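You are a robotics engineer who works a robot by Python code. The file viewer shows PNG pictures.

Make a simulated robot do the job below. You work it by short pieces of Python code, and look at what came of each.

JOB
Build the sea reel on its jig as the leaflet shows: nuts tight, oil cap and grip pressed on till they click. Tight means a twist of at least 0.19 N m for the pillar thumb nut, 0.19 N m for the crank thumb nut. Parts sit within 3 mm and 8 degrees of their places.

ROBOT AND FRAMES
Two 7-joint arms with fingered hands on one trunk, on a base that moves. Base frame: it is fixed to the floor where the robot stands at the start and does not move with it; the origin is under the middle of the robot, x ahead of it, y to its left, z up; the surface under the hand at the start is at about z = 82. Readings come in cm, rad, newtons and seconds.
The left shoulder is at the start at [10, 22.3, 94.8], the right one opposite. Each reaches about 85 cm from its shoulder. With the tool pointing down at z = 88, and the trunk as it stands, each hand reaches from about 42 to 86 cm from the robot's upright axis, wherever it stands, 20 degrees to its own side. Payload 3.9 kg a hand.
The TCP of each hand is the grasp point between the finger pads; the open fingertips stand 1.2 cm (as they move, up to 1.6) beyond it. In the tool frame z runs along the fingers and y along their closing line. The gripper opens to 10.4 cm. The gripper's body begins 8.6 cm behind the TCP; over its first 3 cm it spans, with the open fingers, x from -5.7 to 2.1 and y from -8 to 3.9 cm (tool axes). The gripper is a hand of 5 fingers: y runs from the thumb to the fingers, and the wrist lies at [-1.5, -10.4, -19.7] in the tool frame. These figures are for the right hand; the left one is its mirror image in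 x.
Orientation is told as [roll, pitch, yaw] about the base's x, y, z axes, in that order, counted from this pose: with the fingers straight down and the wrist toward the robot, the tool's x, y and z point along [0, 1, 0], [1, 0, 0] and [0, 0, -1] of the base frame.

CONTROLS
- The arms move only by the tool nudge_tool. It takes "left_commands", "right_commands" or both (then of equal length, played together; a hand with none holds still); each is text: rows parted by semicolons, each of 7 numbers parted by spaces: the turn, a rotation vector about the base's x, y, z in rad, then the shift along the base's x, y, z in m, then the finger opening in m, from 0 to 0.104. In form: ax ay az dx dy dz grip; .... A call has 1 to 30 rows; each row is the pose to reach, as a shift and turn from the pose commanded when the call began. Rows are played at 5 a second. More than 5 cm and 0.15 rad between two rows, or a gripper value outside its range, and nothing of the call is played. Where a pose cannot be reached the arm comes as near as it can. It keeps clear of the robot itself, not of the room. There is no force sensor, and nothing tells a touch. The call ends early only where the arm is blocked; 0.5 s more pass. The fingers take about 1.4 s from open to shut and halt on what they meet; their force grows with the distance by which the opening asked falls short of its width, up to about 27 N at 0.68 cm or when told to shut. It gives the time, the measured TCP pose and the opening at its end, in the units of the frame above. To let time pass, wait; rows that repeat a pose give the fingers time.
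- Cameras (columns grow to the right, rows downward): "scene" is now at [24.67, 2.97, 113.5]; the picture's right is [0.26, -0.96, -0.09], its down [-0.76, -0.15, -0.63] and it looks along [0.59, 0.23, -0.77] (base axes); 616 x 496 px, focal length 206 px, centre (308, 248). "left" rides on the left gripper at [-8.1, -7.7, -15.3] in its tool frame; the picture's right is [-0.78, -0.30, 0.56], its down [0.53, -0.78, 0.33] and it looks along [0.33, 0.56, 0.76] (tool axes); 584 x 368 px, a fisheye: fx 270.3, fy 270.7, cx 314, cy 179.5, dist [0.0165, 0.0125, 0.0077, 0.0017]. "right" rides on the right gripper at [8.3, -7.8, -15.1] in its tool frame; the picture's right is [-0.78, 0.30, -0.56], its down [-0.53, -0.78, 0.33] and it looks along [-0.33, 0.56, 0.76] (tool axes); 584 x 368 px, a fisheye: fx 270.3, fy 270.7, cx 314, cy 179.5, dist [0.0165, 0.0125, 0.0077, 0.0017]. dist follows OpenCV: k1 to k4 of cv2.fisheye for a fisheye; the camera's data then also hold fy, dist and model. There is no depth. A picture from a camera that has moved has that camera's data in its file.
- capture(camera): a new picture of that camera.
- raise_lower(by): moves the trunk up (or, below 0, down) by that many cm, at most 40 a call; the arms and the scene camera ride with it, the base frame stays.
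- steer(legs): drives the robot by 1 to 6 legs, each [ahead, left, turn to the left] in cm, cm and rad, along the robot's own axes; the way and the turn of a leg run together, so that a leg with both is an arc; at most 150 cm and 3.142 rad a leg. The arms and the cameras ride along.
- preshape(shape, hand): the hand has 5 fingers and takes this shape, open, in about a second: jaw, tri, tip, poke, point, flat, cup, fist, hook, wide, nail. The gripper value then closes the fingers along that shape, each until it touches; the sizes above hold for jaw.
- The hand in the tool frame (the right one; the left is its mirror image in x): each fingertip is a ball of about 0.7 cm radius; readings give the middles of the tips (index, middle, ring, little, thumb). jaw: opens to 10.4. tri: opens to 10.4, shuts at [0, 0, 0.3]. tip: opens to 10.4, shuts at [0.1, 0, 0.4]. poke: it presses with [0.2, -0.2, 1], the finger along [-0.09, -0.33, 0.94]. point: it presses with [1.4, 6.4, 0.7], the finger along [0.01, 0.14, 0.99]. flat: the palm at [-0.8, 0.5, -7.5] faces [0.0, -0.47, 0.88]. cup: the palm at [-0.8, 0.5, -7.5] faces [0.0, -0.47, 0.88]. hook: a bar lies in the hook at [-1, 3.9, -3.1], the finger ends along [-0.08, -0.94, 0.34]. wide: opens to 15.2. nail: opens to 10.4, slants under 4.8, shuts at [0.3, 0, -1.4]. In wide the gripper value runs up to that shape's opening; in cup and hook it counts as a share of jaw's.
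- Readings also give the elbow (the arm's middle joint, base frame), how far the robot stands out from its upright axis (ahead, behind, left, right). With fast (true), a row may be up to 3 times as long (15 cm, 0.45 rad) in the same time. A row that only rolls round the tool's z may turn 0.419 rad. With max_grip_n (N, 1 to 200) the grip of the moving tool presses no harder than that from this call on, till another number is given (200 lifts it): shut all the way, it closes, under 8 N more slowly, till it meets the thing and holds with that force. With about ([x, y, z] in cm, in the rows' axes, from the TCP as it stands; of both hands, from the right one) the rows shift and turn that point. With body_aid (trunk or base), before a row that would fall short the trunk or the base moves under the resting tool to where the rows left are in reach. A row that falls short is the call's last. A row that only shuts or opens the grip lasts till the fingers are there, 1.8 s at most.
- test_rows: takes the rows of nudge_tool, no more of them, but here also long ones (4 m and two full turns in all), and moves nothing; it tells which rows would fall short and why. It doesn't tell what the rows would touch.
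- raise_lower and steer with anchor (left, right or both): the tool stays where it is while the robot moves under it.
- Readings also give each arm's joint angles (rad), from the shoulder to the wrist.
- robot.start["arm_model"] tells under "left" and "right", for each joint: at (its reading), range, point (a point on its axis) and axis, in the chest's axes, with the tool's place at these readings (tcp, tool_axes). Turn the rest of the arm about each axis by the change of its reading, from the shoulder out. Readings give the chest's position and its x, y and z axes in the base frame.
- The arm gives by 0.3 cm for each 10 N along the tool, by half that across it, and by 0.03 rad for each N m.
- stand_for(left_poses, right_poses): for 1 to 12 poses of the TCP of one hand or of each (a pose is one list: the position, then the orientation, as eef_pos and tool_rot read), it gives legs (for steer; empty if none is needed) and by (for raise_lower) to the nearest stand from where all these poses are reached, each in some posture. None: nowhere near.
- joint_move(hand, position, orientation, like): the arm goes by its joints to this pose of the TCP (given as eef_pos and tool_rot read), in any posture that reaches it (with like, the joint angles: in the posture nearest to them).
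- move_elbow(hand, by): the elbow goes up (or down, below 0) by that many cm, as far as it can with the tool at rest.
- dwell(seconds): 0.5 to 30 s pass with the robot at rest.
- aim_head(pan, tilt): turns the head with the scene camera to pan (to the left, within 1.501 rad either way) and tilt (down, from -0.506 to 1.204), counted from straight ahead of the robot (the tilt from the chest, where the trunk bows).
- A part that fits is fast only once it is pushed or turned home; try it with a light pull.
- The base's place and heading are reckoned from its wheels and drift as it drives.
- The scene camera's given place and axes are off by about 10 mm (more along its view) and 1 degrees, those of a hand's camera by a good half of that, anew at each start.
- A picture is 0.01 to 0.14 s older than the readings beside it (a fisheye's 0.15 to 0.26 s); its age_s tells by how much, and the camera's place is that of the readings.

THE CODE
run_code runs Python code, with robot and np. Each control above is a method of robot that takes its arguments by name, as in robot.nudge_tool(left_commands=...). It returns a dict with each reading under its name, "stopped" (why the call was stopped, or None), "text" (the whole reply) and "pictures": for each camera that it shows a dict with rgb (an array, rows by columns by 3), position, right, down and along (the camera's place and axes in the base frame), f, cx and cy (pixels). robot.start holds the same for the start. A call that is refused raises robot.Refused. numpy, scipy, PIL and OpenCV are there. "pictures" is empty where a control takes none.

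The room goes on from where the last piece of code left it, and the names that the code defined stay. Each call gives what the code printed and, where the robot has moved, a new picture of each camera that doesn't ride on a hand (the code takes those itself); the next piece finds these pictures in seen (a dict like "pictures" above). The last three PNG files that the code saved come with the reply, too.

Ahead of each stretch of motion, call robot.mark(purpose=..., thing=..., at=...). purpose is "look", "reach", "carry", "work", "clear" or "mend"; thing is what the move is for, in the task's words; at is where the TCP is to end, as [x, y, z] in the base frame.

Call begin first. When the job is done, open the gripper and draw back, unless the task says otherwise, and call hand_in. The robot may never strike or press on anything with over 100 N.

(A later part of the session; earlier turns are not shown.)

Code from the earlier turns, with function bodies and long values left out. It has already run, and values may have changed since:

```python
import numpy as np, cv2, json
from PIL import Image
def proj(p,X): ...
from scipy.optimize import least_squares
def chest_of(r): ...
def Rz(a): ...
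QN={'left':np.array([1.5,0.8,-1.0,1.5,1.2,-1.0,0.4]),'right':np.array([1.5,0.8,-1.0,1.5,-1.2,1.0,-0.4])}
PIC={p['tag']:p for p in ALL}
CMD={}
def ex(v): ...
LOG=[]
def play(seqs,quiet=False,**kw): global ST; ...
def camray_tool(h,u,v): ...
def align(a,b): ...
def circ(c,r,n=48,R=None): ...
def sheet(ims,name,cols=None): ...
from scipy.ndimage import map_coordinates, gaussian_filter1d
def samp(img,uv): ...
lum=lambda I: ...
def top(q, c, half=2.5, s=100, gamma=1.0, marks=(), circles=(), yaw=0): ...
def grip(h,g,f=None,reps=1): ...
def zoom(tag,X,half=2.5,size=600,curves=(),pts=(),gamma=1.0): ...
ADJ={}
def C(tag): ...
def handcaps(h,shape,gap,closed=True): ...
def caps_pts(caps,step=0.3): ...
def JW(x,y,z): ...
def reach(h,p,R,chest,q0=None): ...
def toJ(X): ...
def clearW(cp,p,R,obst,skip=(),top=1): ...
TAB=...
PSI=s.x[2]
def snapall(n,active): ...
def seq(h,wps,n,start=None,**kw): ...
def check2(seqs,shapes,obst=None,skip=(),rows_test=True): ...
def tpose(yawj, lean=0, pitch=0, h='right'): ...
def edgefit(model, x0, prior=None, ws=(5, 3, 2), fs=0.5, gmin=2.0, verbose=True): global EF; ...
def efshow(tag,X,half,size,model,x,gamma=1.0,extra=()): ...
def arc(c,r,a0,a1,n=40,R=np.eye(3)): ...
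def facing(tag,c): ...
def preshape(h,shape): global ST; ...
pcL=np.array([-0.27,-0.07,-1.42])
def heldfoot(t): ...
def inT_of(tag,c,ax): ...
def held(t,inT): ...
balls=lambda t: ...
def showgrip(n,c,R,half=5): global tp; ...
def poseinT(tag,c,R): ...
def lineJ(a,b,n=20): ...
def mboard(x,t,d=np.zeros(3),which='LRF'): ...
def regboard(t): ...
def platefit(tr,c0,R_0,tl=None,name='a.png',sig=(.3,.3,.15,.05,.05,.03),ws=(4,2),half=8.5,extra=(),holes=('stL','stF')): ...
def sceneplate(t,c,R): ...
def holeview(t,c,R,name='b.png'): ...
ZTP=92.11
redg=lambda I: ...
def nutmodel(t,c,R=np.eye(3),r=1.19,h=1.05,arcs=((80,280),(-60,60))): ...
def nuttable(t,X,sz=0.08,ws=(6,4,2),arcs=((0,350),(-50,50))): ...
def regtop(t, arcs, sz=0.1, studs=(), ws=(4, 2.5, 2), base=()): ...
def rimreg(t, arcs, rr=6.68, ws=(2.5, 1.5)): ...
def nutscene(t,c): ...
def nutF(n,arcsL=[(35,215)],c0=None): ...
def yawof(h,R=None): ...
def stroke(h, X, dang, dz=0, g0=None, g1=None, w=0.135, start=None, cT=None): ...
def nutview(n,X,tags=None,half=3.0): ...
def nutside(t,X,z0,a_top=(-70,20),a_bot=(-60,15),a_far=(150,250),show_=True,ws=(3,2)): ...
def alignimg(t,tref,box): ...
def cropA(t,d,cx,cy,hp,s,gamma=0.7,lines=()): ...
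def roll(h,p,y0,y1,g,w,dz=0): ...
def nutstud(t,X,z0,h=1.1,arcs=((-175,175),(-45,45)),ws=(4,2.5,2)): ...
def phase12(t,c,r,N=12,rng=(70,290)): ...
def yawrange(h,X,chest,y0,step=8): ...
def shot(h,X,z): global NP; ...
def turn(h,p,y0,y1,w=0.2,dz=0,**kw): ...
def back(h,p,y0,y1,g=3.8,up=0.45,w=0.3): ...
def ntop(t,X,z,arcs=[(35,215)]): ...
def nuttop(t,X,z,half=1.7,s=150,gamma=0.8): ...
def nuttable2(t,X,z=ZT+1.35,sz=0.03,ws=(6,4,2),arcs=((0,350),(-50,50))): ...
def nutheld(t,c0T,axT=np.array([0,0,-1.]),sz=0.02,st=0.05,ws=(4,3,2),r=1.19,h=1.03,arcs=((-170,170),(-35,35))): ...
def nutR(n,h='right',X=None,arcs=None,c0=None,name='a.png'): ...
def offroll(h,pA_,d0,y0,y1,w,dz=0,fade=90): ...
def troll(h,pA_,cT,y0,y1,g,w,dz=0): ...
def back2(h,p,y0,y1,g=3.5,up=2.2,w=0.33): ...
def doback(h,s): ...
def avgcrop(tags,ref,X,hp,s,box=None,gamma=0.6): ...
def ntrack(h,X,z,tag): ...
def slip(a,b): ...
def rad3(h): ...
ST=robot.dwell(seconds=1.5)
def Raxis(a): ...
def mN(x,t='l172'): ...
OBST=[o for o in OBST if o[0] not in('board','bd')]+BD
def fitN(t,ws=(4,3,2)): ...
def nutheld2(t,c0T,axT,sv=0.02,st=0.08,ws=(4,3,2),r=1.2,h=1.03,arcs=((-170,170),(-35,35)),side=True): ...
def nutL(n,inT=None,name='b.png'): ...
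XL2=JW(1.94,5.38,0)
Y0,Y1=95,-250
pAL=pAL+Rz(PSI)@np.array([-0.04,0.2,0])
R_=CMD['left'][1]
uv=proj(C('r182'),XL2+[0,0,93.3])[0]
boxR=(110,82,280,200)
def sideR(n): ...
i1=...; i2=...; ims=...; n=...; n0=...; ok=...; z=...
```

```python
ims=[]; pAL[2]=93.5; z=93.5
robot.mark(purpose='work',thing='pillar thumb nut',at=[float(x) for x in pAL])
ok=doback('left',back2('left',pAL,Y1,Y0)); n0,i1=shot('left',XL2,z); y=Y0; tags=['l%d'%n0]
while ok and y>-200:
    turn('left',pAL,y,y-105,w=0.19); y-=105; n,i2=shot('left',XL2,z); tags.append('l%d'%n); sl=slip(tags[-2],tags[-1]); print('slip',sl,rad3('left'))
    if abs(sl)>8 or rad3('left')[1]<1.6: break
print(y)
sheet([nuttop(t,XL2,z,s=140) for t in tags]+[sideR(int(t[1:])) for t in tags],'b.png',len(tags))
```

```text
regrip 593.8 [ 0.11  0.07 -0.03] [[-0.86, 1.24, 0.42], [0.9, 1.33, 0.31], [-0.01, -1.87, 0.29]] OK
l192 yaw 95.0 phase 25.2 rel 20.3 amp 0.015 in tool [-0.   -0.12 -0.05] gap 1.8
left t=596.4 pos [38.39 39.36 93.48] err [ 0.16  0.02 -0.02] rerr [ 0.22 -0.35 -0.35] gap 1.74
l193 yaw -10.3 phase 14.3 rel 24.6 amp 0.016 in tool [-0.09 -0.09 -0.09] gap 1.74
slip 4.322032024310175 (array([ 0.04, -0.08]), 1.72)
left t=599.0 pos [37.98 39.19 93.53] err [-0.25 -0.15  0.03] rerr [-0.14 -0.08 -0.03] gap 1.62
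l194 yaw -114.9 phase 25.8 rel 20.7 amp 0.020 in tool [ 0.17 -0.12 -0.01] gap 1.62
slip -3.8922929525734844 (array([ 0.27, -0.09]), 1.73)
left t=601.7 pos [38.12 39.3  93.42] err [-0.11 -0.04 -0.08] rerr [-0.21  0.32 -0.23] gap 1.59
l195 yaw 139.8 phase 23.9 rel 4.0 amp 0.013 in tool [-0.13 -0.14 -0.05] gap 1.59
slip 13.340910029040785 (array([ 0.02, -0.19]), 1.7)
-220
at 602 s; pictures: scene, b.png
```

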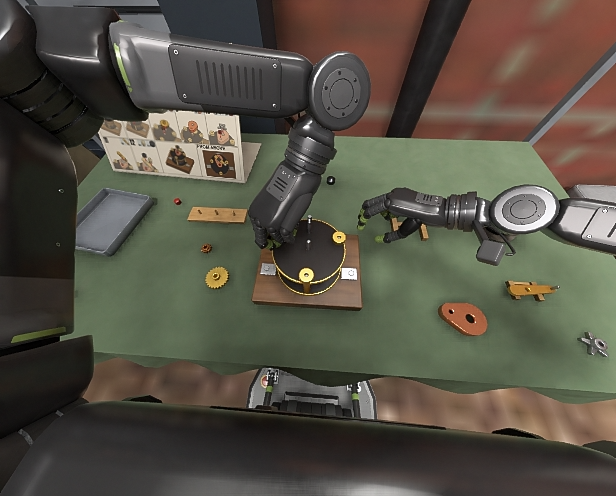

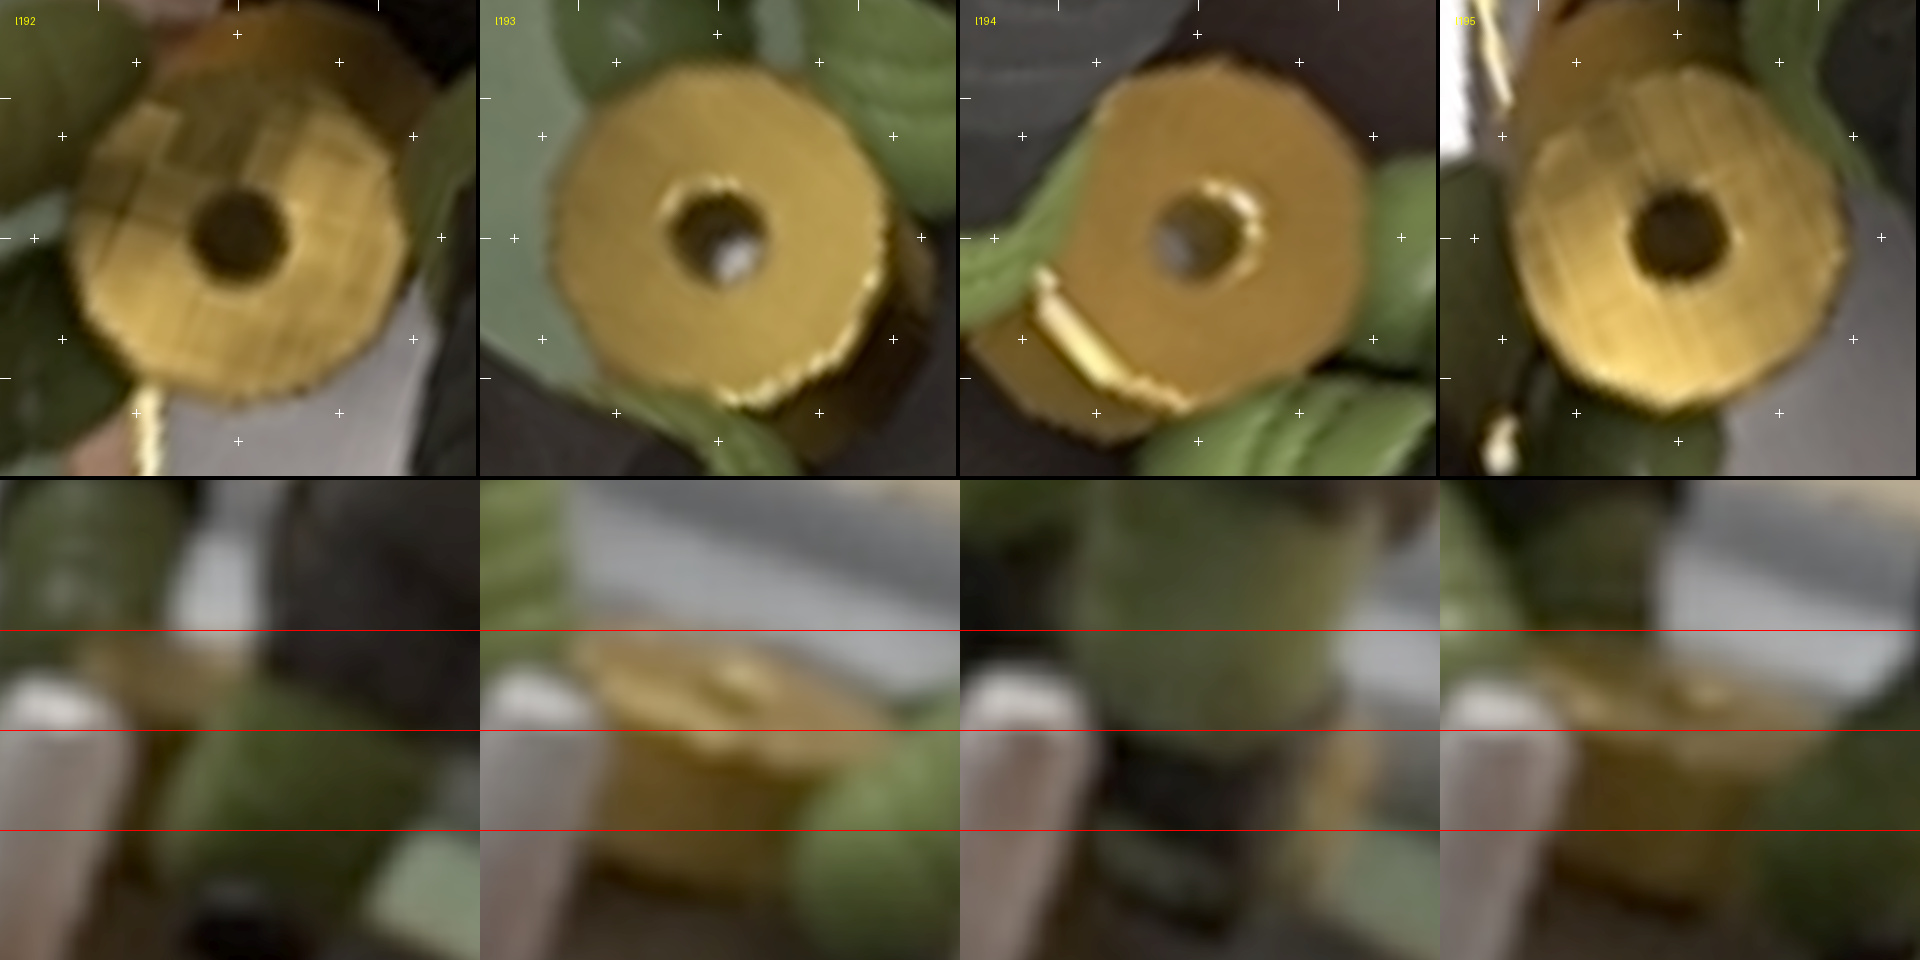

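```python
robot.mark(purpose='work',thing='pillar thumb nut',at=[float(x) for x in pAL])
play({'left':[(pAL,CMD['left'][1],0)]},max_grip_n=21); print(rad3('left'))
if rad3('left')[1]>1.55:
    turn('left',pAL,-220,-252,w=0.09); print(rad3('left'),ST['left_fingertips'])
n,i2=shot('left',XL2,z)
sheet([nuttop(t,XL2,z,s=150) for t in ('l195','l%d'%n)]+[i2],'a.png')
```

```text
left t=602.4 pos [38.17 39.29 93.42] err [-0.06 -0.05 -0.08] rerr [-0.11  0.26  0.05] gap 1.43
(array([ 0.06, -0.14]), 1.69)
left t=604.5 pos [38.28 39.31 93.54] err [ 0.05 -0.03  0.04] rerr [-0.16  0.3   0.43] gap 1.37
(array([-0.06, -0.09]), 1.7) [[-0.98, 1.34, 0.39], [0.91, 1.31, 0.34], [2.53, -0.37, -6.57], [3.69, -0.62, -7.02], [-0.23, -1.79, 0.26]]
l196 yaw 108.4 phase 16.6 rel 28.2 amp 0.015 in tool [-0.01 -0.11  0.06] gap 1.37
at 605 s; pictures: scene, a.png
```

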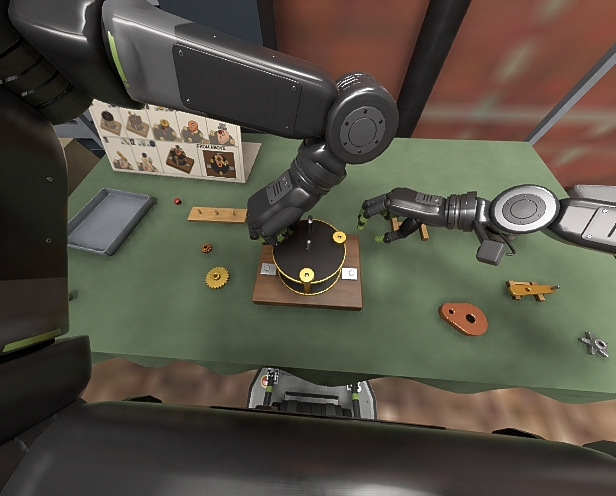

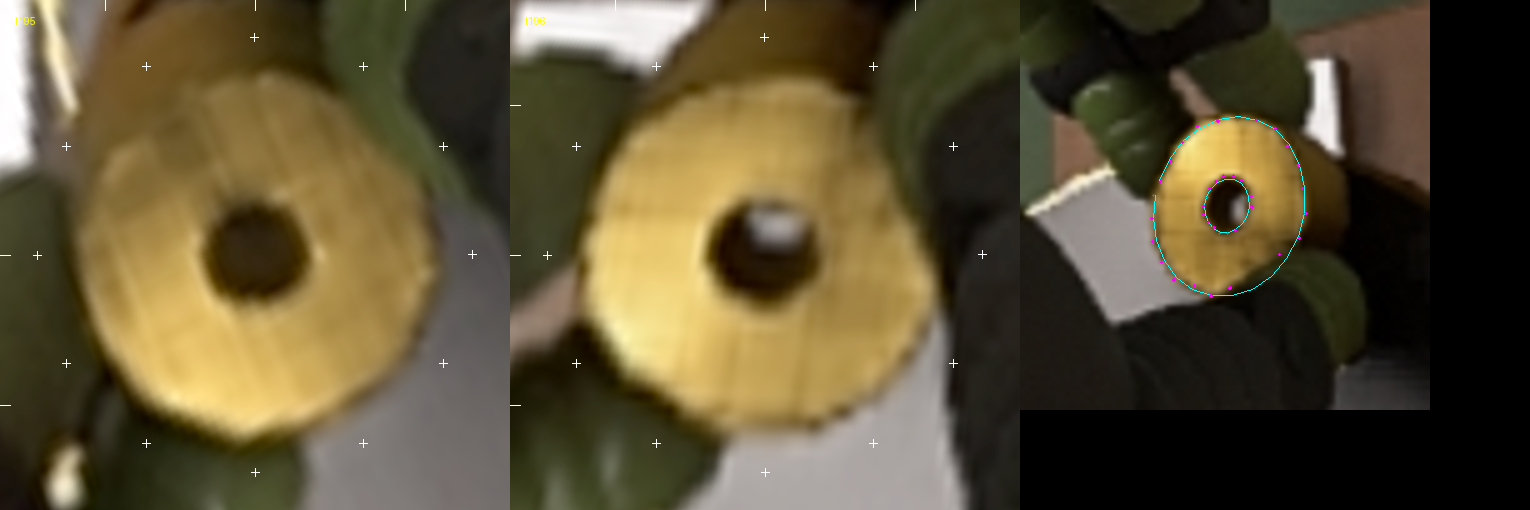

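```python
robot.mark(purpose='clear',thing='pillar thumb nut',at=[float(x) for x in pAL])
play({'left':[(pAL,CMD['left'][1],3.4)]},max_grip_n=6)
n,i2=shot('left',XL2,z)
# turn of the camera between the loaded and the unloaded picture, from far features
def camrot(a,b,boxes):
    qa=dict(C(a)); A=[];B=[]
    ga=cv2.cvtColor(PIC[a]['rgb'],cv2.COLOR_RGB2GRAY); gb=cv2.cvtColor(PIC[b]['rgb'],cv2.COLOR_RGB2GRAY)
    m=np.zeros(ga.shape,np.uint8)
    for bx in boxes: m[bx[1]:bx[3],bx[0]:bx[2]]=255
    P=cv2.goodFeaturesToTrack(ga,150,0.02,5,mask=m); Q,st,_=cv2.calcOpticalFlowPyrLK(ga,gb,P,None,winSize=(15,15),maxLevel=1)
    P=P[st[:,0]==1,0]; Q=Q[st[:,0]==1,0]; Rm=PIC[a]['tool'][1]
    ra=np.array([Rm@camray_tool('left',*p_) for p_ in P]); rb=np.array([Rm@camray_tool('left',*p_) for p_ in Q])
    ra/=np.linalg.norm(ra,axis=1)[:,None]; rb/=np.linalg.norm(rb,axis=1)[:,None]
    s=least_squares(lambda w:(rb@ex(w).T-ra).ravel(),np.zeros(3),loss='cauchy',f_scale=0.001); return np.degrees(s.x),len(P)
Image.fromarray(PIC['l197']['rgb']).resize((1168,736)).save('a.png')
print(camrot('l196','l197',[(20,0,584,110),(20,110,120,220)]))
for t in ('l173','l174','l146'): ADJ.pop(t,None)
regboard('l146')
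sheet([top(C('l146'),[30.8,52.85,82.7],3.2,110,yaw=PSI),zoom('l173',np.array([30.8,52.85,82.7]),3.2,700),zoom('l173',np.array([37.05,58.7,82.6]),2,700)],'b.png')
```

```text
left t=605.9 pos [38.27 39.3  93.55] err [ 0.04 -0.04  0.05] rerr [-0.    0.26 -0.09] gap 3.33
l197 yaw 107.9 phase 16.2 rel 28.2 amp 0.018 in tool [-0.03 -0.04  0.05] gap 3.33
(array([ 0.01,  0.06, -0.48]), 149)
l146 adj [ 0.05  0.08 -0.11]
at 606 s; pictures: scene, a.png
```

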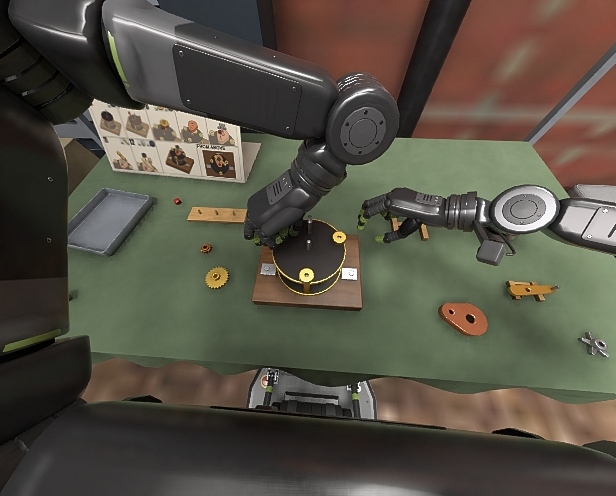

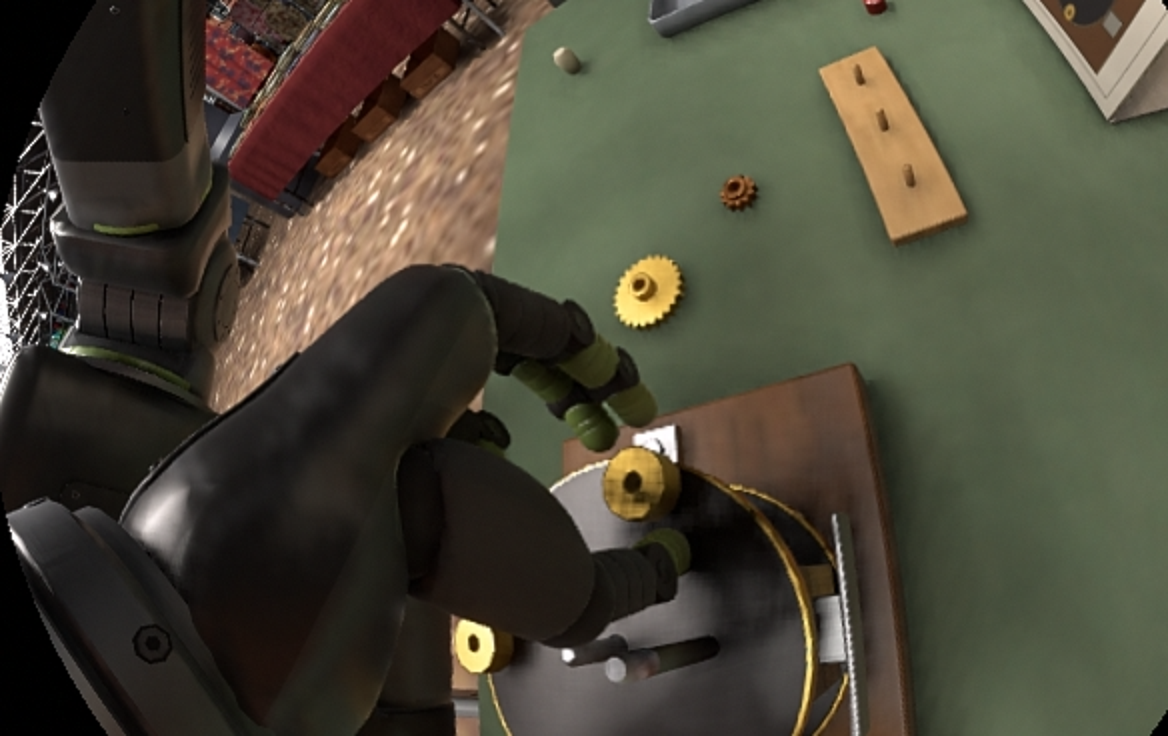

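View /workdir/runs/start0/b.png

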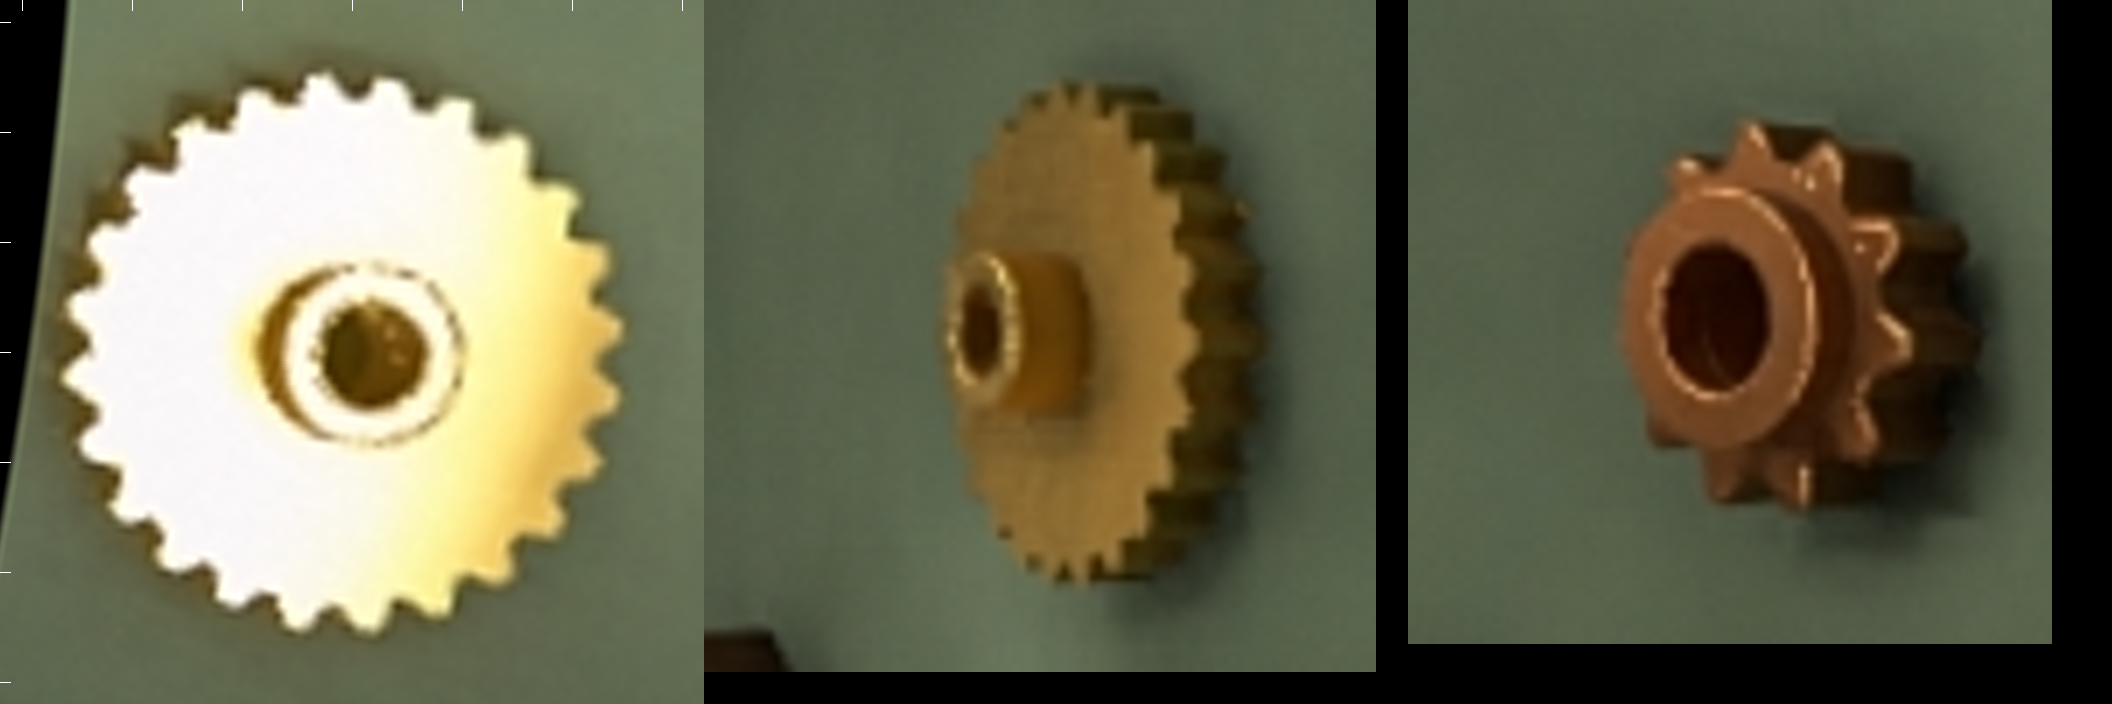

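```python
OBST=[o for o in OBST if o[0]!='stL']+[('nL',1.95,5.4,1.25,92,93.5)]
for l in LOG:
    j=toJ(l[2][0])[0]
    if np.hypot(j[0],j[1])<2.0 and l[0]<130: print(l[0],l[1],np.round(j,2),'lean %.0f'%np.degrees(np.arccos(-l[2][1][2,2])),'yaw %.0f'%yawof(l[1],l[2][1]),l[4])
up=np.array([0,0,1.])
def mG(x):
    c=np.r_[x[:2],0]; o=[]
    for t,d in (('l146',np.zeros(3)),('l173',np.r_[x[6:8],0])):
        a=facing(t,c+up*83)
        o+=[(t,circ(c+d+up*x[2],x[3],16),lum,1),(t,arc(c+d+up*x[2],x[4],a+100,a+260,16),None,0),(t,arc(c+d+up*x[5],x[4],a-60,a+60,12),None,0)]
    return o
ADJ['l173']=np.array([-0.04,-0.07,0.14])
x=edgefit(mG,[30.8,52.9,83.5,0.47,0.8,82.7,0,0],prior=lambda x:[x[6]/.1,x[7]/.1],ws=(4,3,2),gmin=1); xG=x
ims=[efshow(t,np.r_[x[:2],83],1.8,600,mG,x) for t in ('l146','l173')]
def mP(x):
    c=np.r_[x[:2],0]; o=[]
    for t in ('l173','l197'):
        a=facing(t,c+up*83)
        o+=[(t,circ(c+up*x[2],x[3],16),lum,1)]
    return o+[('l173',arc(c+up*x[2],x[4],0,350,24),None,0)]
regtop('l197',[(-60,40)],sz=0.05)
x=edgefit(mP,[37.05,58.7,83.0,0.47,0.78],prior=lambda x:[(x[2]-83)/.1],ws=(6,4,2),gmin=1); xP=x
ims+=[efshow(t,np.r_[x[:2],83],1.8,600,mP,x) for t in ('l173','l197')]
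sheet(ims,'a.png',4)
regtop('l172',[(20,165)],studs=('stL',))
sheet([zoom('l172',JW(2,0,94.5),3.6,900,curves=[(circ(JW(3.45,0,z_),0.4),'red') for z_ in (ZTP,95.6,96.8)]+[(circ(JW(0,0,z_),0.4),'red') for z_ in (ZTP,94.75)]),zoom('r182',JW(2,0,94.5),3.6,900,curves=[(circ(JW(3.45,0,z_),0.4),'red') for z_ in (ZTP,95.6,96.8)]+[(circ(JW(0,0,z_),0.4),'red') for z_ in (ZTP,94.75)])],'b.png')
```

```text
36.2 left [ 0.36 -0.01 95.2 ] lean 0 yaw -84 2.56
37.8 left [ 0.39 -0.1  92.5 ] lean 0 yaw -84 2.57
38.6 left [ 0.36 -0.09 91.9 ] lean 0 yaw -84 2.52
40.1 left [ 0.36 -0.09 91.9 ] lean 0 yaw -84 4.05
fit [30.78 52.94 83.59  0.47  0.49 82.57 -0.03  0.01] mad 0.31 n [17, 16, 12, 17, 16, 12]
fit [-0.14 -0.06 -0.  ] mad 0.13 n [24]
fit [37.06 58.75 83.09  0.45  0.81] mad 0.33 n [17, 17, 22]
fit [-0.06 -0.09 -0.05] mad 0.13 n [58, 6, 2]
at 606 s; pictures: b.png
```

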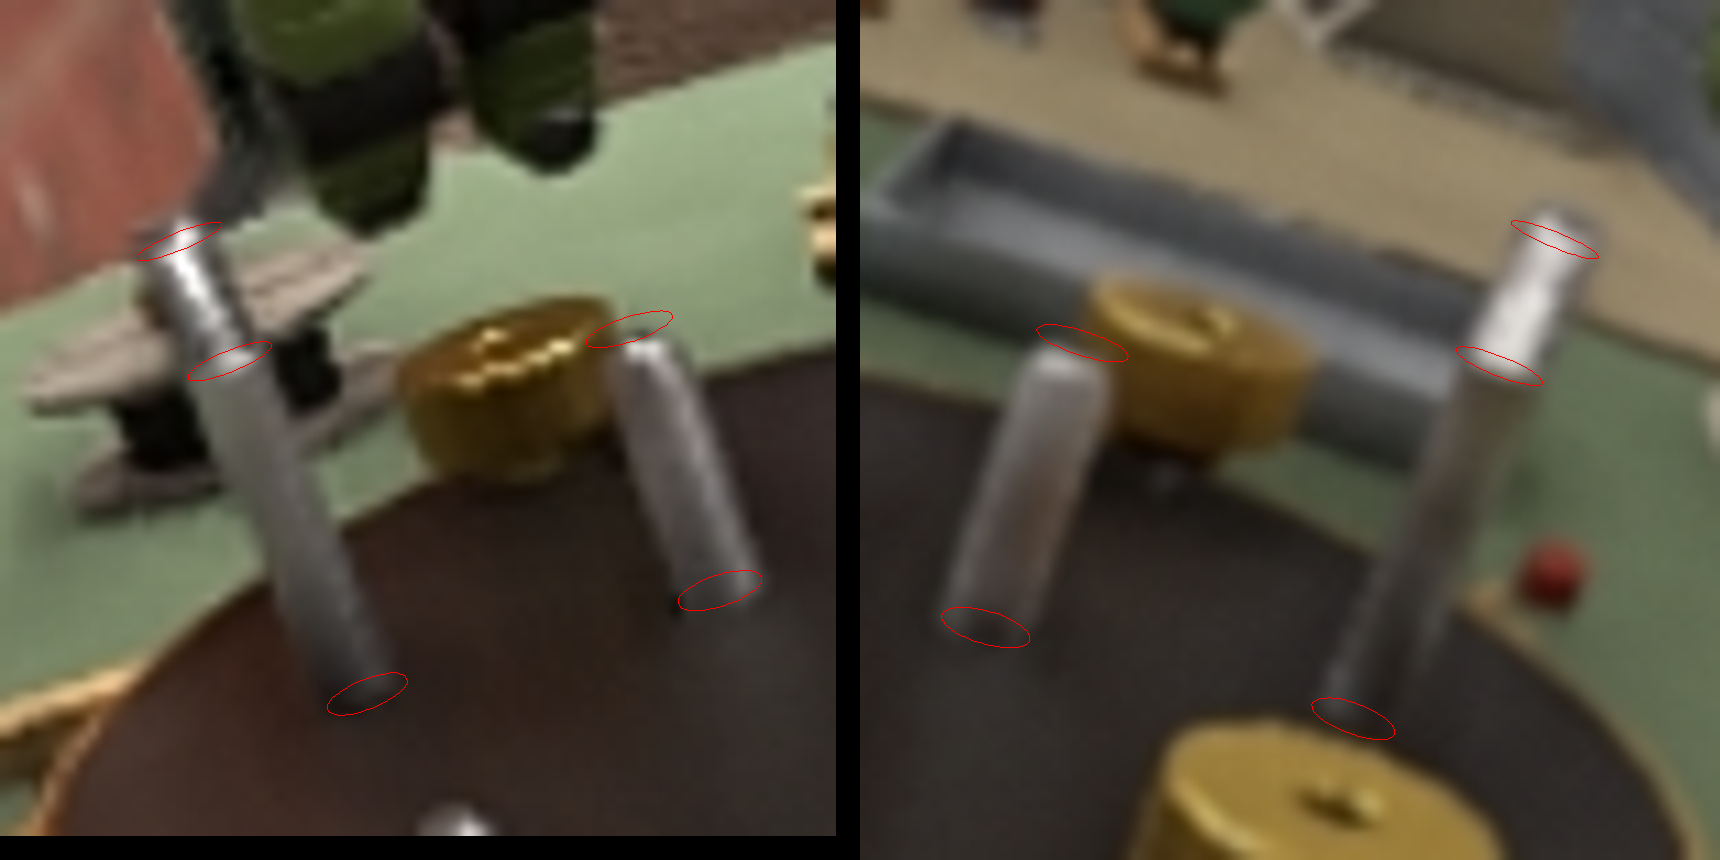

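```python
def teeth(t,c,r0,r1,Ns,ang=None,feat=None):
    q=C(t); a=np.radians(np.arange(0,360,1.0) if ang is None else np.concatenate([np.arange(a0,a1,1.0) for a0,a1 in ang])); rr=np.linspace(r0,r1,7)
    D=np.c_[np.cos(a+PSI),np.sin(a+PSI),0*a]; I=samp(q['rgb'],proj(q,(c+D[:,None]*rr[None,:,None]).reshape(-1,3)).reshape(len(a),len(rr),2))
    v=(I[...,0].astype(float) if feat is None else feat(I)).mean(1); v=v-gaussian_filter1d(v,360/np.mean(Ns)*0.6,mode='nearest')
    return {N:(round(float((np.degrees(np.angle((v*np.exp(1j*N*a)).sum()))/N)%(360/N)),1),round(float(abs((v*np.exp(1j*N*a)).mean())),1)) for N in Ns}
cG=np.array([30.78,52.94,83.58]); cP=np.array([37.06,58.75,83.09])
for t in ('l146','l153'): 
    ADJ[t]=ADJ['l146']; print(teeth(t,np.r_[cG[:2],82.7],2.3,2.5,(22,23,24,25,26)))
print(teeth('l173',np.r_[cP[:2],82.75],0.98,1.15,(9,10,11,12,13),ang=[(-40,200)]))
sheet([top(C('l173'),np.r_[cP[:2],82.75],1.6,200,yaw=PSI,circles=[(circ(np.r_[cP[:2],82.75],1.25),'cyan')]),zoom('l173',cG-[0,0,0.7],3,640,curves=[(circ(cG,0.8),'cyan'),(arc(cG-[0,0,0.88],0.8,0,180),'cyan'),(arc(cG-[0,0,0.88],2.53,0,180),'cyan'),(arc(cG-[0,0,1.53],2.53,0,180),'red')])],'a.png')
XP=JW(3.48,0,0); OBST=[o for o in OBST if o[0] not in('post','spindle')]+[('post',3.48,0,0.4,90,96.95),('spindle',0,0,0.4,85,94.7)]
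ch=chest_of(ST)
for lean in (8,12,16):
    for yaw in (-45,-60,-75,-90,-120,-135):
        R=tpose(yaw,lean,h='left'); p=XP+[0,0,ZTP+0.65+0.68]-R@pcL
        print(lean,yaw,round(reach('left',p,R,ch,QN['left'])[1],2),[clearW(caps_pts(handcaps('left','nail',g),0.3),p,R,OBST,(),top=3)[:3] for g in (1.6,2.6)][1],clearW(caps_pts(handcaps('left','nail',1.6),0.3),p,R,[o for o in OBST if o[0]=='post'],(),top=2))
```

```text
{22: (4.1, 1.8), 23: (2.1, 7.0), 24: (5.2, 36.5), 25: (0.0, 1.6), 26: (2.3, 2.4)}
{22: (9.2, 2.6), 23: (15.3, 16.9), 24: (5.0, 22.6), 25: (3.6, 12.1), 26: (4.1, 0.7)}
{9: (7.1, 5.6), 10: (21.6, 3.1), 11: (32.5, 14.2), 12: (6.3, 14.4), 13: (12.2, 3.1)}
8 -45 0.01 [(0.33, 'post', 'mmid'), (0.51, 'nL', 'tprox'), (0.57, 'top', 'ttip')] [(0.33, 'post', 'mmid')]
8 -60 0.01 [(-0.22, 'nL', 'tprox'), (0.33, 'post', 'mmid'), (0.57, 'top', 'ttip')] [(0.33, 'post', 'mmid')]
8 -75 0.0 [(-0.3, 'nL', 'tprox'), (0.33, 'post', 'mmid'), (0.57, 'top', 'ttip')] [(0.33, 'post', 'mmid')]
8 -90 0.0 [(0.16, 'nL', 'tprox'), (0.33, 'post', 'mmid'), (0.46, 'nR', 'imid')] [(0.33, 'post', 'mmid')]
8 -120 0.0 [(0.33, 'nR', 'imid'), (0.33, 'post', 'mmid'), (0.57, 'top', 'ttip')] [(0.33, 'post', 'mmid')]
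8 -135 0.0 [(0.33, 'post', 'mmid'), (0.57, 'top', 'ttip'), (1.02, 'nR', 'imid')] [(0.33, 'post', 'mmid')]
12 -45 0.01 [(0.46, 'nL', 'tprox'), (0.49, 'post', 'mmid'), (0.57, 'top', 'ttip')] [(0.34, 'post', 'ttip')]
12 -60 0.0 [(-0.25, 'nL', 'tprox'), (0.49, 'post', 'mmid'), (0.57, 'top', 'ttip')] [(0.34, 'post', 'ttip')]
12 -75 0.0 [(-0.32, 'nL', 'tprox'), (0.49, 'post', 'mmid'), (0.57, 'top', 'ttip')] [(0.34, 'post', 'ttip')]
12 -90 0.01 [(0.18, 'nL', 'tprox'), (0.48, 'nR', 'imid'), (0.49, 'post', 'mmid')] [(0.34, 'post', 'ttip')]
12 -120 0.0 [(0.3, 'nR', 'imid'), (0.49, 'post', 'mmid'), (0.57, 'top', 'ttip')] [(0.34, 'post', 'ttip')]
12 -135 0.0 [(0.49, 'post', 'mmid'), (0.57, 'top', 'ttip'), (0.98, 'nR', 'imid')] [(0.34, 'post', 'ttip')]
16 -45 0.01 [(0.41, 'nL', 'tprox'), (0.57, 'top', 'ttip'), (0.64, 'post', 'mmid')] [(0.34, 'post', 'ttip')]
16 -60 0.0 [(-0.29, 'nL', 'tprox'), (0.57, 'top', 'ttip'), (0.64, 'post', 'mmid')] [(0.34, 'post', 'ttip')]
16 -75 0.0 [(-0.34, 'nL', 'tprox'), (0.57, 'top', 'ttip'), (0.64, 'post', 'mmid')] [(0.34, 'post', 'ttip')]
16 -90 0.01 [(0.2, 'nL', 'tprox'), (0.5, 'nR', 'imid'), (0.57, 'top', 'ttip')] [(0.34, 'post', 'ttip')]
16 -120 0.0 [(0.27, 'nR', 'imid'), (0.57, 'top', 'ttip'), (0.64, 'post', 'mmid')] [(0.34, 'post', 'ttip')]
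16 -135 0.0 [(0.57, 'top', 'ttip'), (0.64, 'post', 'mmid'), (0.87, 'nR', 'mprox')] [(0.34, 'post', 'ttip')]
at 606 s; pictures: a.png
```

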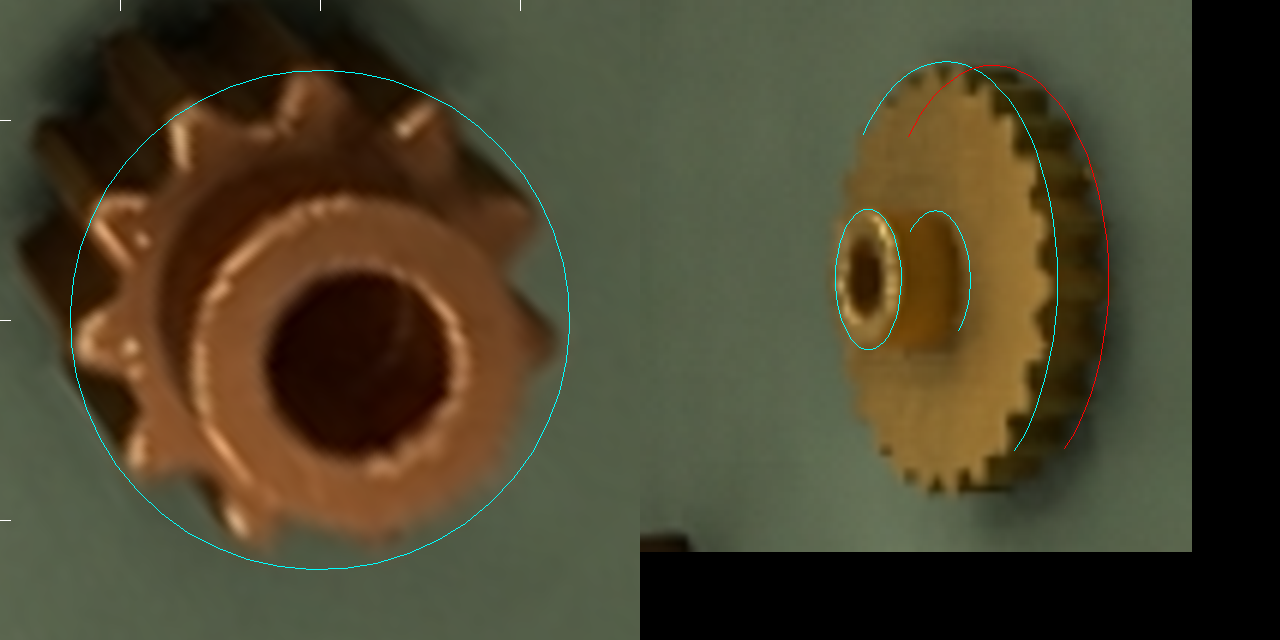

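```python
TAB['gear']=((30.78,52.94),2.55,82.8); TAB['ghub']=((30.78,52.94),0.8,83.6); TAB['pin']=((37.06,58.75),1.25,83.1)
RG=tpose(-135,12,h='left'); ZD=82.8
pGg=np.r_[cG[:2],ZD+0.64]-RG@pcL; pHg=pGg+[0,0,4.2]; print(pGg)
p0,R_0=CMD['left']
s=seq('left',[(p0+[0,0,3.2],tpose(-248,h='left')),(JW(-1,14,95),tpose(-195,5,h='left')),(pHg+[0,0,2.5],RG),(pHg,RG)],None,v=2.5,w=0.145,blend=2.0)
check2({'left':s},{'left':('tri',3.4),'right':('tri',3.3)})
robot.mark(purpose='reach',thing='big gear',at=[float(x) for x in pHg])
play({'left':s}); preshape('left','nail')
snapall(198,'left'); NP=199
def gearfit(t,c0,ax0=up,sz=0.02,st=0.002,ws=(5,3,2),rim=None,half=3.2):
    R_0=align(up,ax0)
    def m(x):
        c=c0+x[:3]; R=ex(np.r_[x[3:5],0])@R_0; a=facing(t,c)
        o=[(t,circ(c,0.47,18,R),lum,1),(t,arc(c-0.78*R[:,2],0.8,a-50,a+50,10,R),None,0)]
        return o
    x=edgefit(m,np.zeros(5),prior=lambda x:[x[0]/.4,x[1]/.4,x[2]/sz,x[3]/st,x[4]/st],ws=ws,gmin=1,verbose=False)
    c=c0+x[:3]; R=ex(np.r_[x[3:5],0])@R_0; print(t,'hub top',c,'in tool',inT_of(t,c,R[:,2]))
    return c,efshow(t,c-0.5*ax0,half,700,m,x,extra=[(circ(c,0.8,30,R),'yellow'),(circ(c-0.78*R[:,2],2.53,60,R),'yellow')])
c,i1=gearfit('l198',cG); i1.save('a.png')
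```

```text
[30.71 52.9  81.99]
17 rows {'left': (0.21, 'nL', 'ttip', 0), 'right': (99,), 'both': (13.3, 0)}
every row is in reach
left t=610.1 pos [30.67 52.79 86.07] err [-0.04 -0.11 -0.12] rerr [-0.36  0.09 -0.14] gap 3.33
left nail 611.0 [ 0.04 -0.2  -0.  ] 9.82 [[-0.24, 5.81, 0.3], [0.93, -0.34, -4.21], [2.54, -0.71, -5.56], [3.58, -0.82, -6.2], [-0.06, -5.87, 0.24]]
l198 hub top [30.76 52.96 83.58] in tool (array([ 0.37, -0.17,  2.64]), array([-0.2 ,  0.  , -0.98]))
at 611 s; pictures: scene, a.png
```

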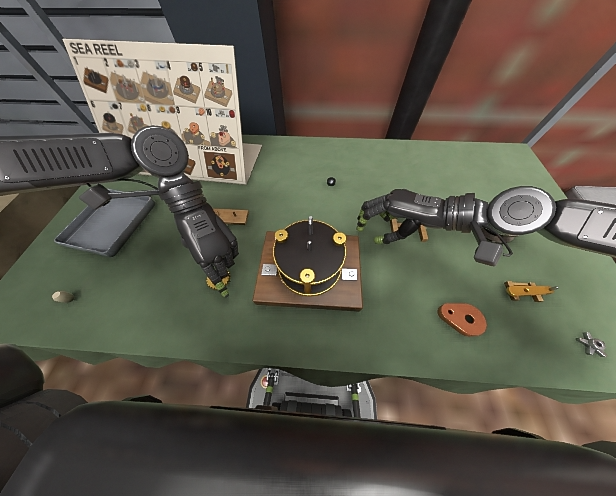

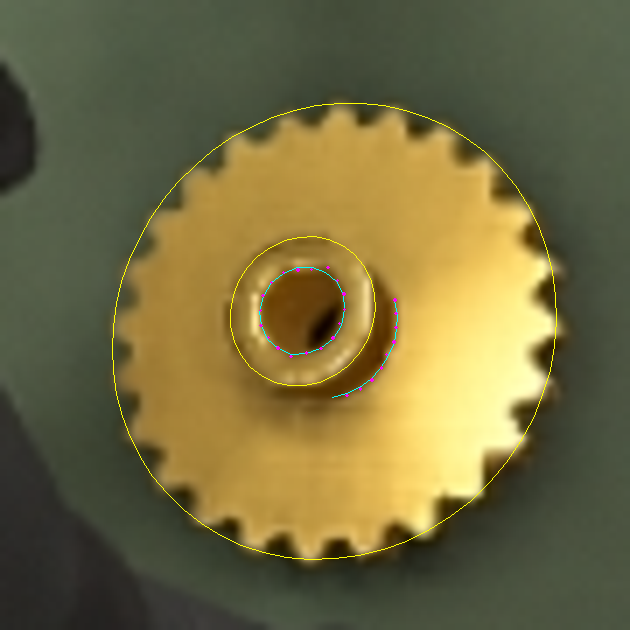

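```python
pm,Rm=PIC['l198']['tool']; p=CMD['left'][0]+(np.r_[c[:2],ZD+0.62]-pm-Rm@pcL); print(p)
p0=CMD['left'][0]
robot.mark(purpose='reach',thing='big gear',at=[float(x) for x in p])
play({'left':[(p0+(p-p0)*a,RG,g) for a,g in ((0.05,7.5),(0.12,5),(0.22,3.4),(0.42,2.7),(0.62,2.7),(0.8,2.7),(0.92,2.7),(1,2.7))]})
snapall(199,'left'); NP=200; print(ST['left_fingertips'])
c,i1=gearfit('l199',c,ws=(3,2)); print('pinch offset',np.round(inT_of('l199',np.r_[c[:2],ZD+0.62],up)[0]-pcL,2)); i1.save('a.png')
```

```text
[30.6  53.09 81.93]
left t=613.2 pos [30.75 52.94 82.08] err [ 0.15 -0.15  0.15] rerr [-0.29 -0.11 -0.02] gap 2.72
[[-0.18, 2.07, -1.4], [0.88, -0.4, -4.74], [2.54, -0.71, -5.56], [3.71, -0.76, -6.26], [-0.23, -2.09, -1.62]]
l199 hub top [30.77 52.97 83.58] in tool (array([-0.31, -0.  , -1.45]), array([-0.2 ,  0.  , -0.98]))
pinch offset [-0.01  0.07  0.13]
at 613 s; pictures: scene, a.png
```

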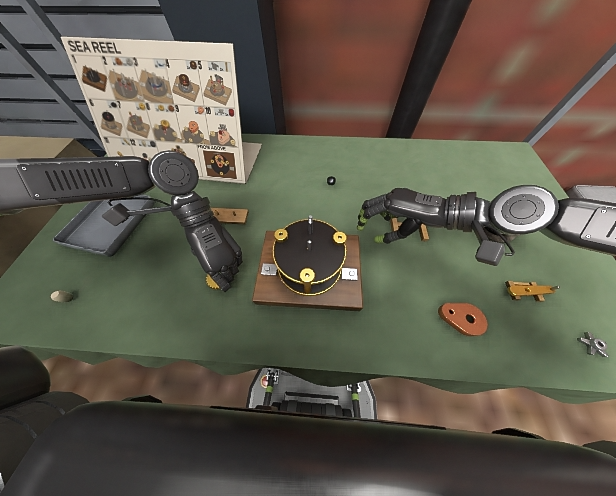

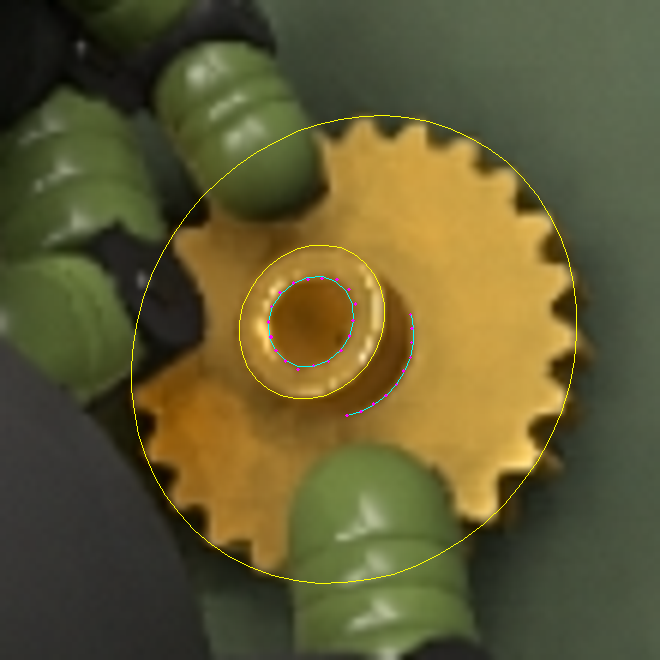

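```python
robot.mark(purpose='reach',thing='big gear',at=[float(x) for x in CMD['left'][0]])
grip('left',0,7,3)
snapall(200,'left'); c,i1=gearfit('l200',c,ws=(3,2))
tp=np.array(ST['left_fingertips'])[[0,4]]; print(tp[0,1]-tp[1,1])
if 2.6<tp[0,1]-tp[1,1]<3.15:
    p0,R_0=CMD['left']; robot.mark(purpose='carry',thing='big gear',at=[float(x) for x in p0+[0,0,2.4]])
    play({'left':[(p0+[0,0,z],R_0,0) for z in (0.25,0.5,1.0,1.7,2.4)]})
snapall(201,'left'); NP=202; print(ST['left_fingertips'])
inG=inT_of('l200',c,up); c2,i2=gearfit('l201',*held('l201',inG),sz=0.1,st=0.03,ws=(4,3,2))
sheet([i1,i2],'a.png')
```

```text
left t=614.3 pos [30.62 52.89 82.13] err [ 0.02 -0.2   0.2 ] rerr [-0.38 -0.04 -0.02] gap 1.48
tips [-0.3, 1.28, -1.46] [-0.28, -1.51, -1.59]
l200 hub top [30.7  52.95 83.58] in tool (array([-0.33, -0.04, -1.43]), array([-0.2 ,  0.  , -0.98]))
2.79
left t=615.9 pos [30.62 53.07 84.37] err [ 0.02 -0.02  0.04] rerr [-0.38 -0.04 -0.02] gap 1.1
[[-0.32, 1.19, -1.29], [0.83, -0.28, -5.68], [2.49, -0.5, -6.29], [3.7, -0.59, -6.97], [-0.26, -1.41, -1.57]]
l201 hub top [30.67 53.18 85.85] in tool (array([-0.37, -0.1 , -1.41]), array([-0.21, -0.  , -0.98]))
at 616 s; pictures: scene, a.png
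```

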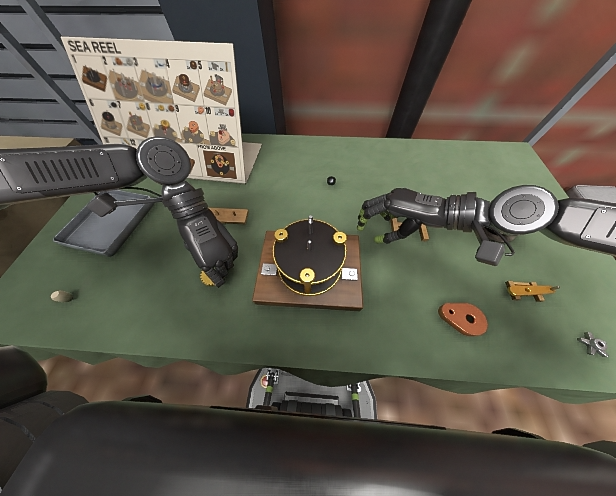

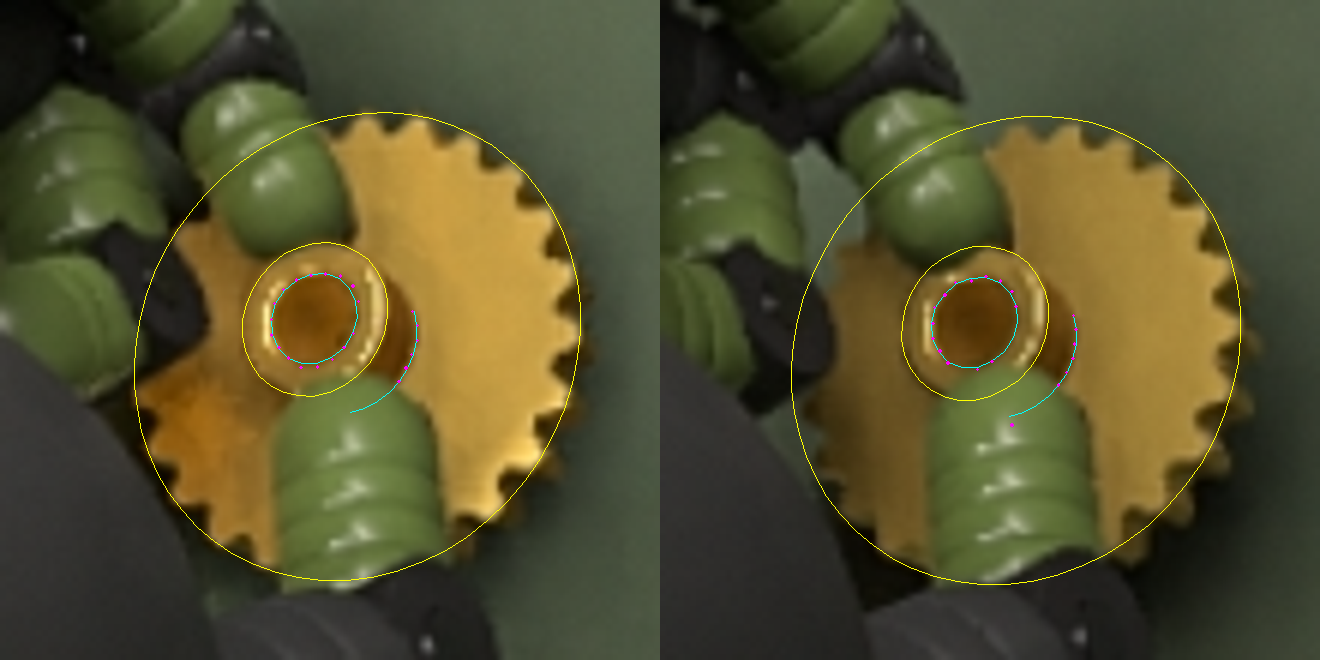

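```python
def toothline(c,R,N,r0,r1,ph,a0,a1,wt=0.13,wb=0.33,per=8):
    # outline of a toothed wheel between the angles a0..a1 (deg, in R's frame); ph = middle of a tooth
    P=360/N; k0=int(np.ceil((a0-ph)/P)); k1=int(np.floor((a1-ph)/P)); return [tooth(c,R,N,r0,r1,ph+k*P,wt,wb) for k in range(k0,k1+1)]
def tooth(c,R,N,r0,r1,a,wt=0.13,wb=0.33):
    P=360/N; u=np.array([-0.5,-wb,-(wb+wt)/2,-wt,0,wt,(wb+wt)/2,wb]); r=np.array([r0,r0,(r0+r1)/2,r1,r1,r1,(r0+r1)/2,r0]); an=np.radians(a+u*P)
    return c+np.c_[r*np.cos(an),r*np.sin(an),0*an]@R.T
def maskfit(t,c0,R_0,N=24,r0=2.27,r1=2.53,hd=0.78,th=0.75,x0=None,sig=(.3,.3,.1,.2,.2,.1),half=3.4,feat=None,name=None,rh=0.47):
    # fit the silhouette (yellow against the rest) of a toothed disc, fingers masked out
    q=C(t); uv=proj(q,c0-hd*R_0[:,2])[0]; hp=int(half*q['f']/np.linalg.norm(q['position']-c0)); u0,v0=int(uv[0])-hp,int(uv[1])-hp
    I=q['rgb'][max(v0,0):v0+2*hp,max(u0,0):u0+2*hp].astype(float); u0=max(u0,0); v0=max(v0,0); S=4
    f=(I[...,0]-I[...,1])/(I[...,0]+I[...,1]+20) if feat is None else feat(I)
    obs=np.clip((f+0.03)/0.12,0,1); 
    return I,f,obs,(u0,v0)
I,f,obs,o=maskfit('l201',c2,Rz(PSI))
def mGear(t,c,R,ph,arcs,hd=0.78):
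    return [(t,np.vstack(toothline(c-hd*R[:,2],R,24,2.27,2.53,ph,a0,a1)),None,0) for a0,a1 in arcs]+[(t,circ(c,0.47,18,R),lum,1)]
ims=[]
for tilt in (0,-8,-14):
    t='l201'; pm,Rm=PIC[t]['tool']; R=ex(Rm[:,1]*np.radians(tilt))@Rz(PSI)
    ims.append(zoom(t,c2-0.5*up,3.2,700,curves=[(np.vstack(toothline(c2-0.78*R[:,2],R,24,2.27,2.53,5.2,0,359)),'cyan'),(circ(c2,0.47,18,R),'cyan')]))
ims.append(zoom('l200',c-0.5*up,3.2,700,curves=[(np.vstack(toothline(c-0.78*up,Rz(PSI),24,2.27,2.53,5.2,0,359)),'cyan')]))
sheet(ims,'a.png',2); print(facing('l201',c2)-9.37)
```

```text
80.40388941523233
at 616 s; pictures: a.png
```

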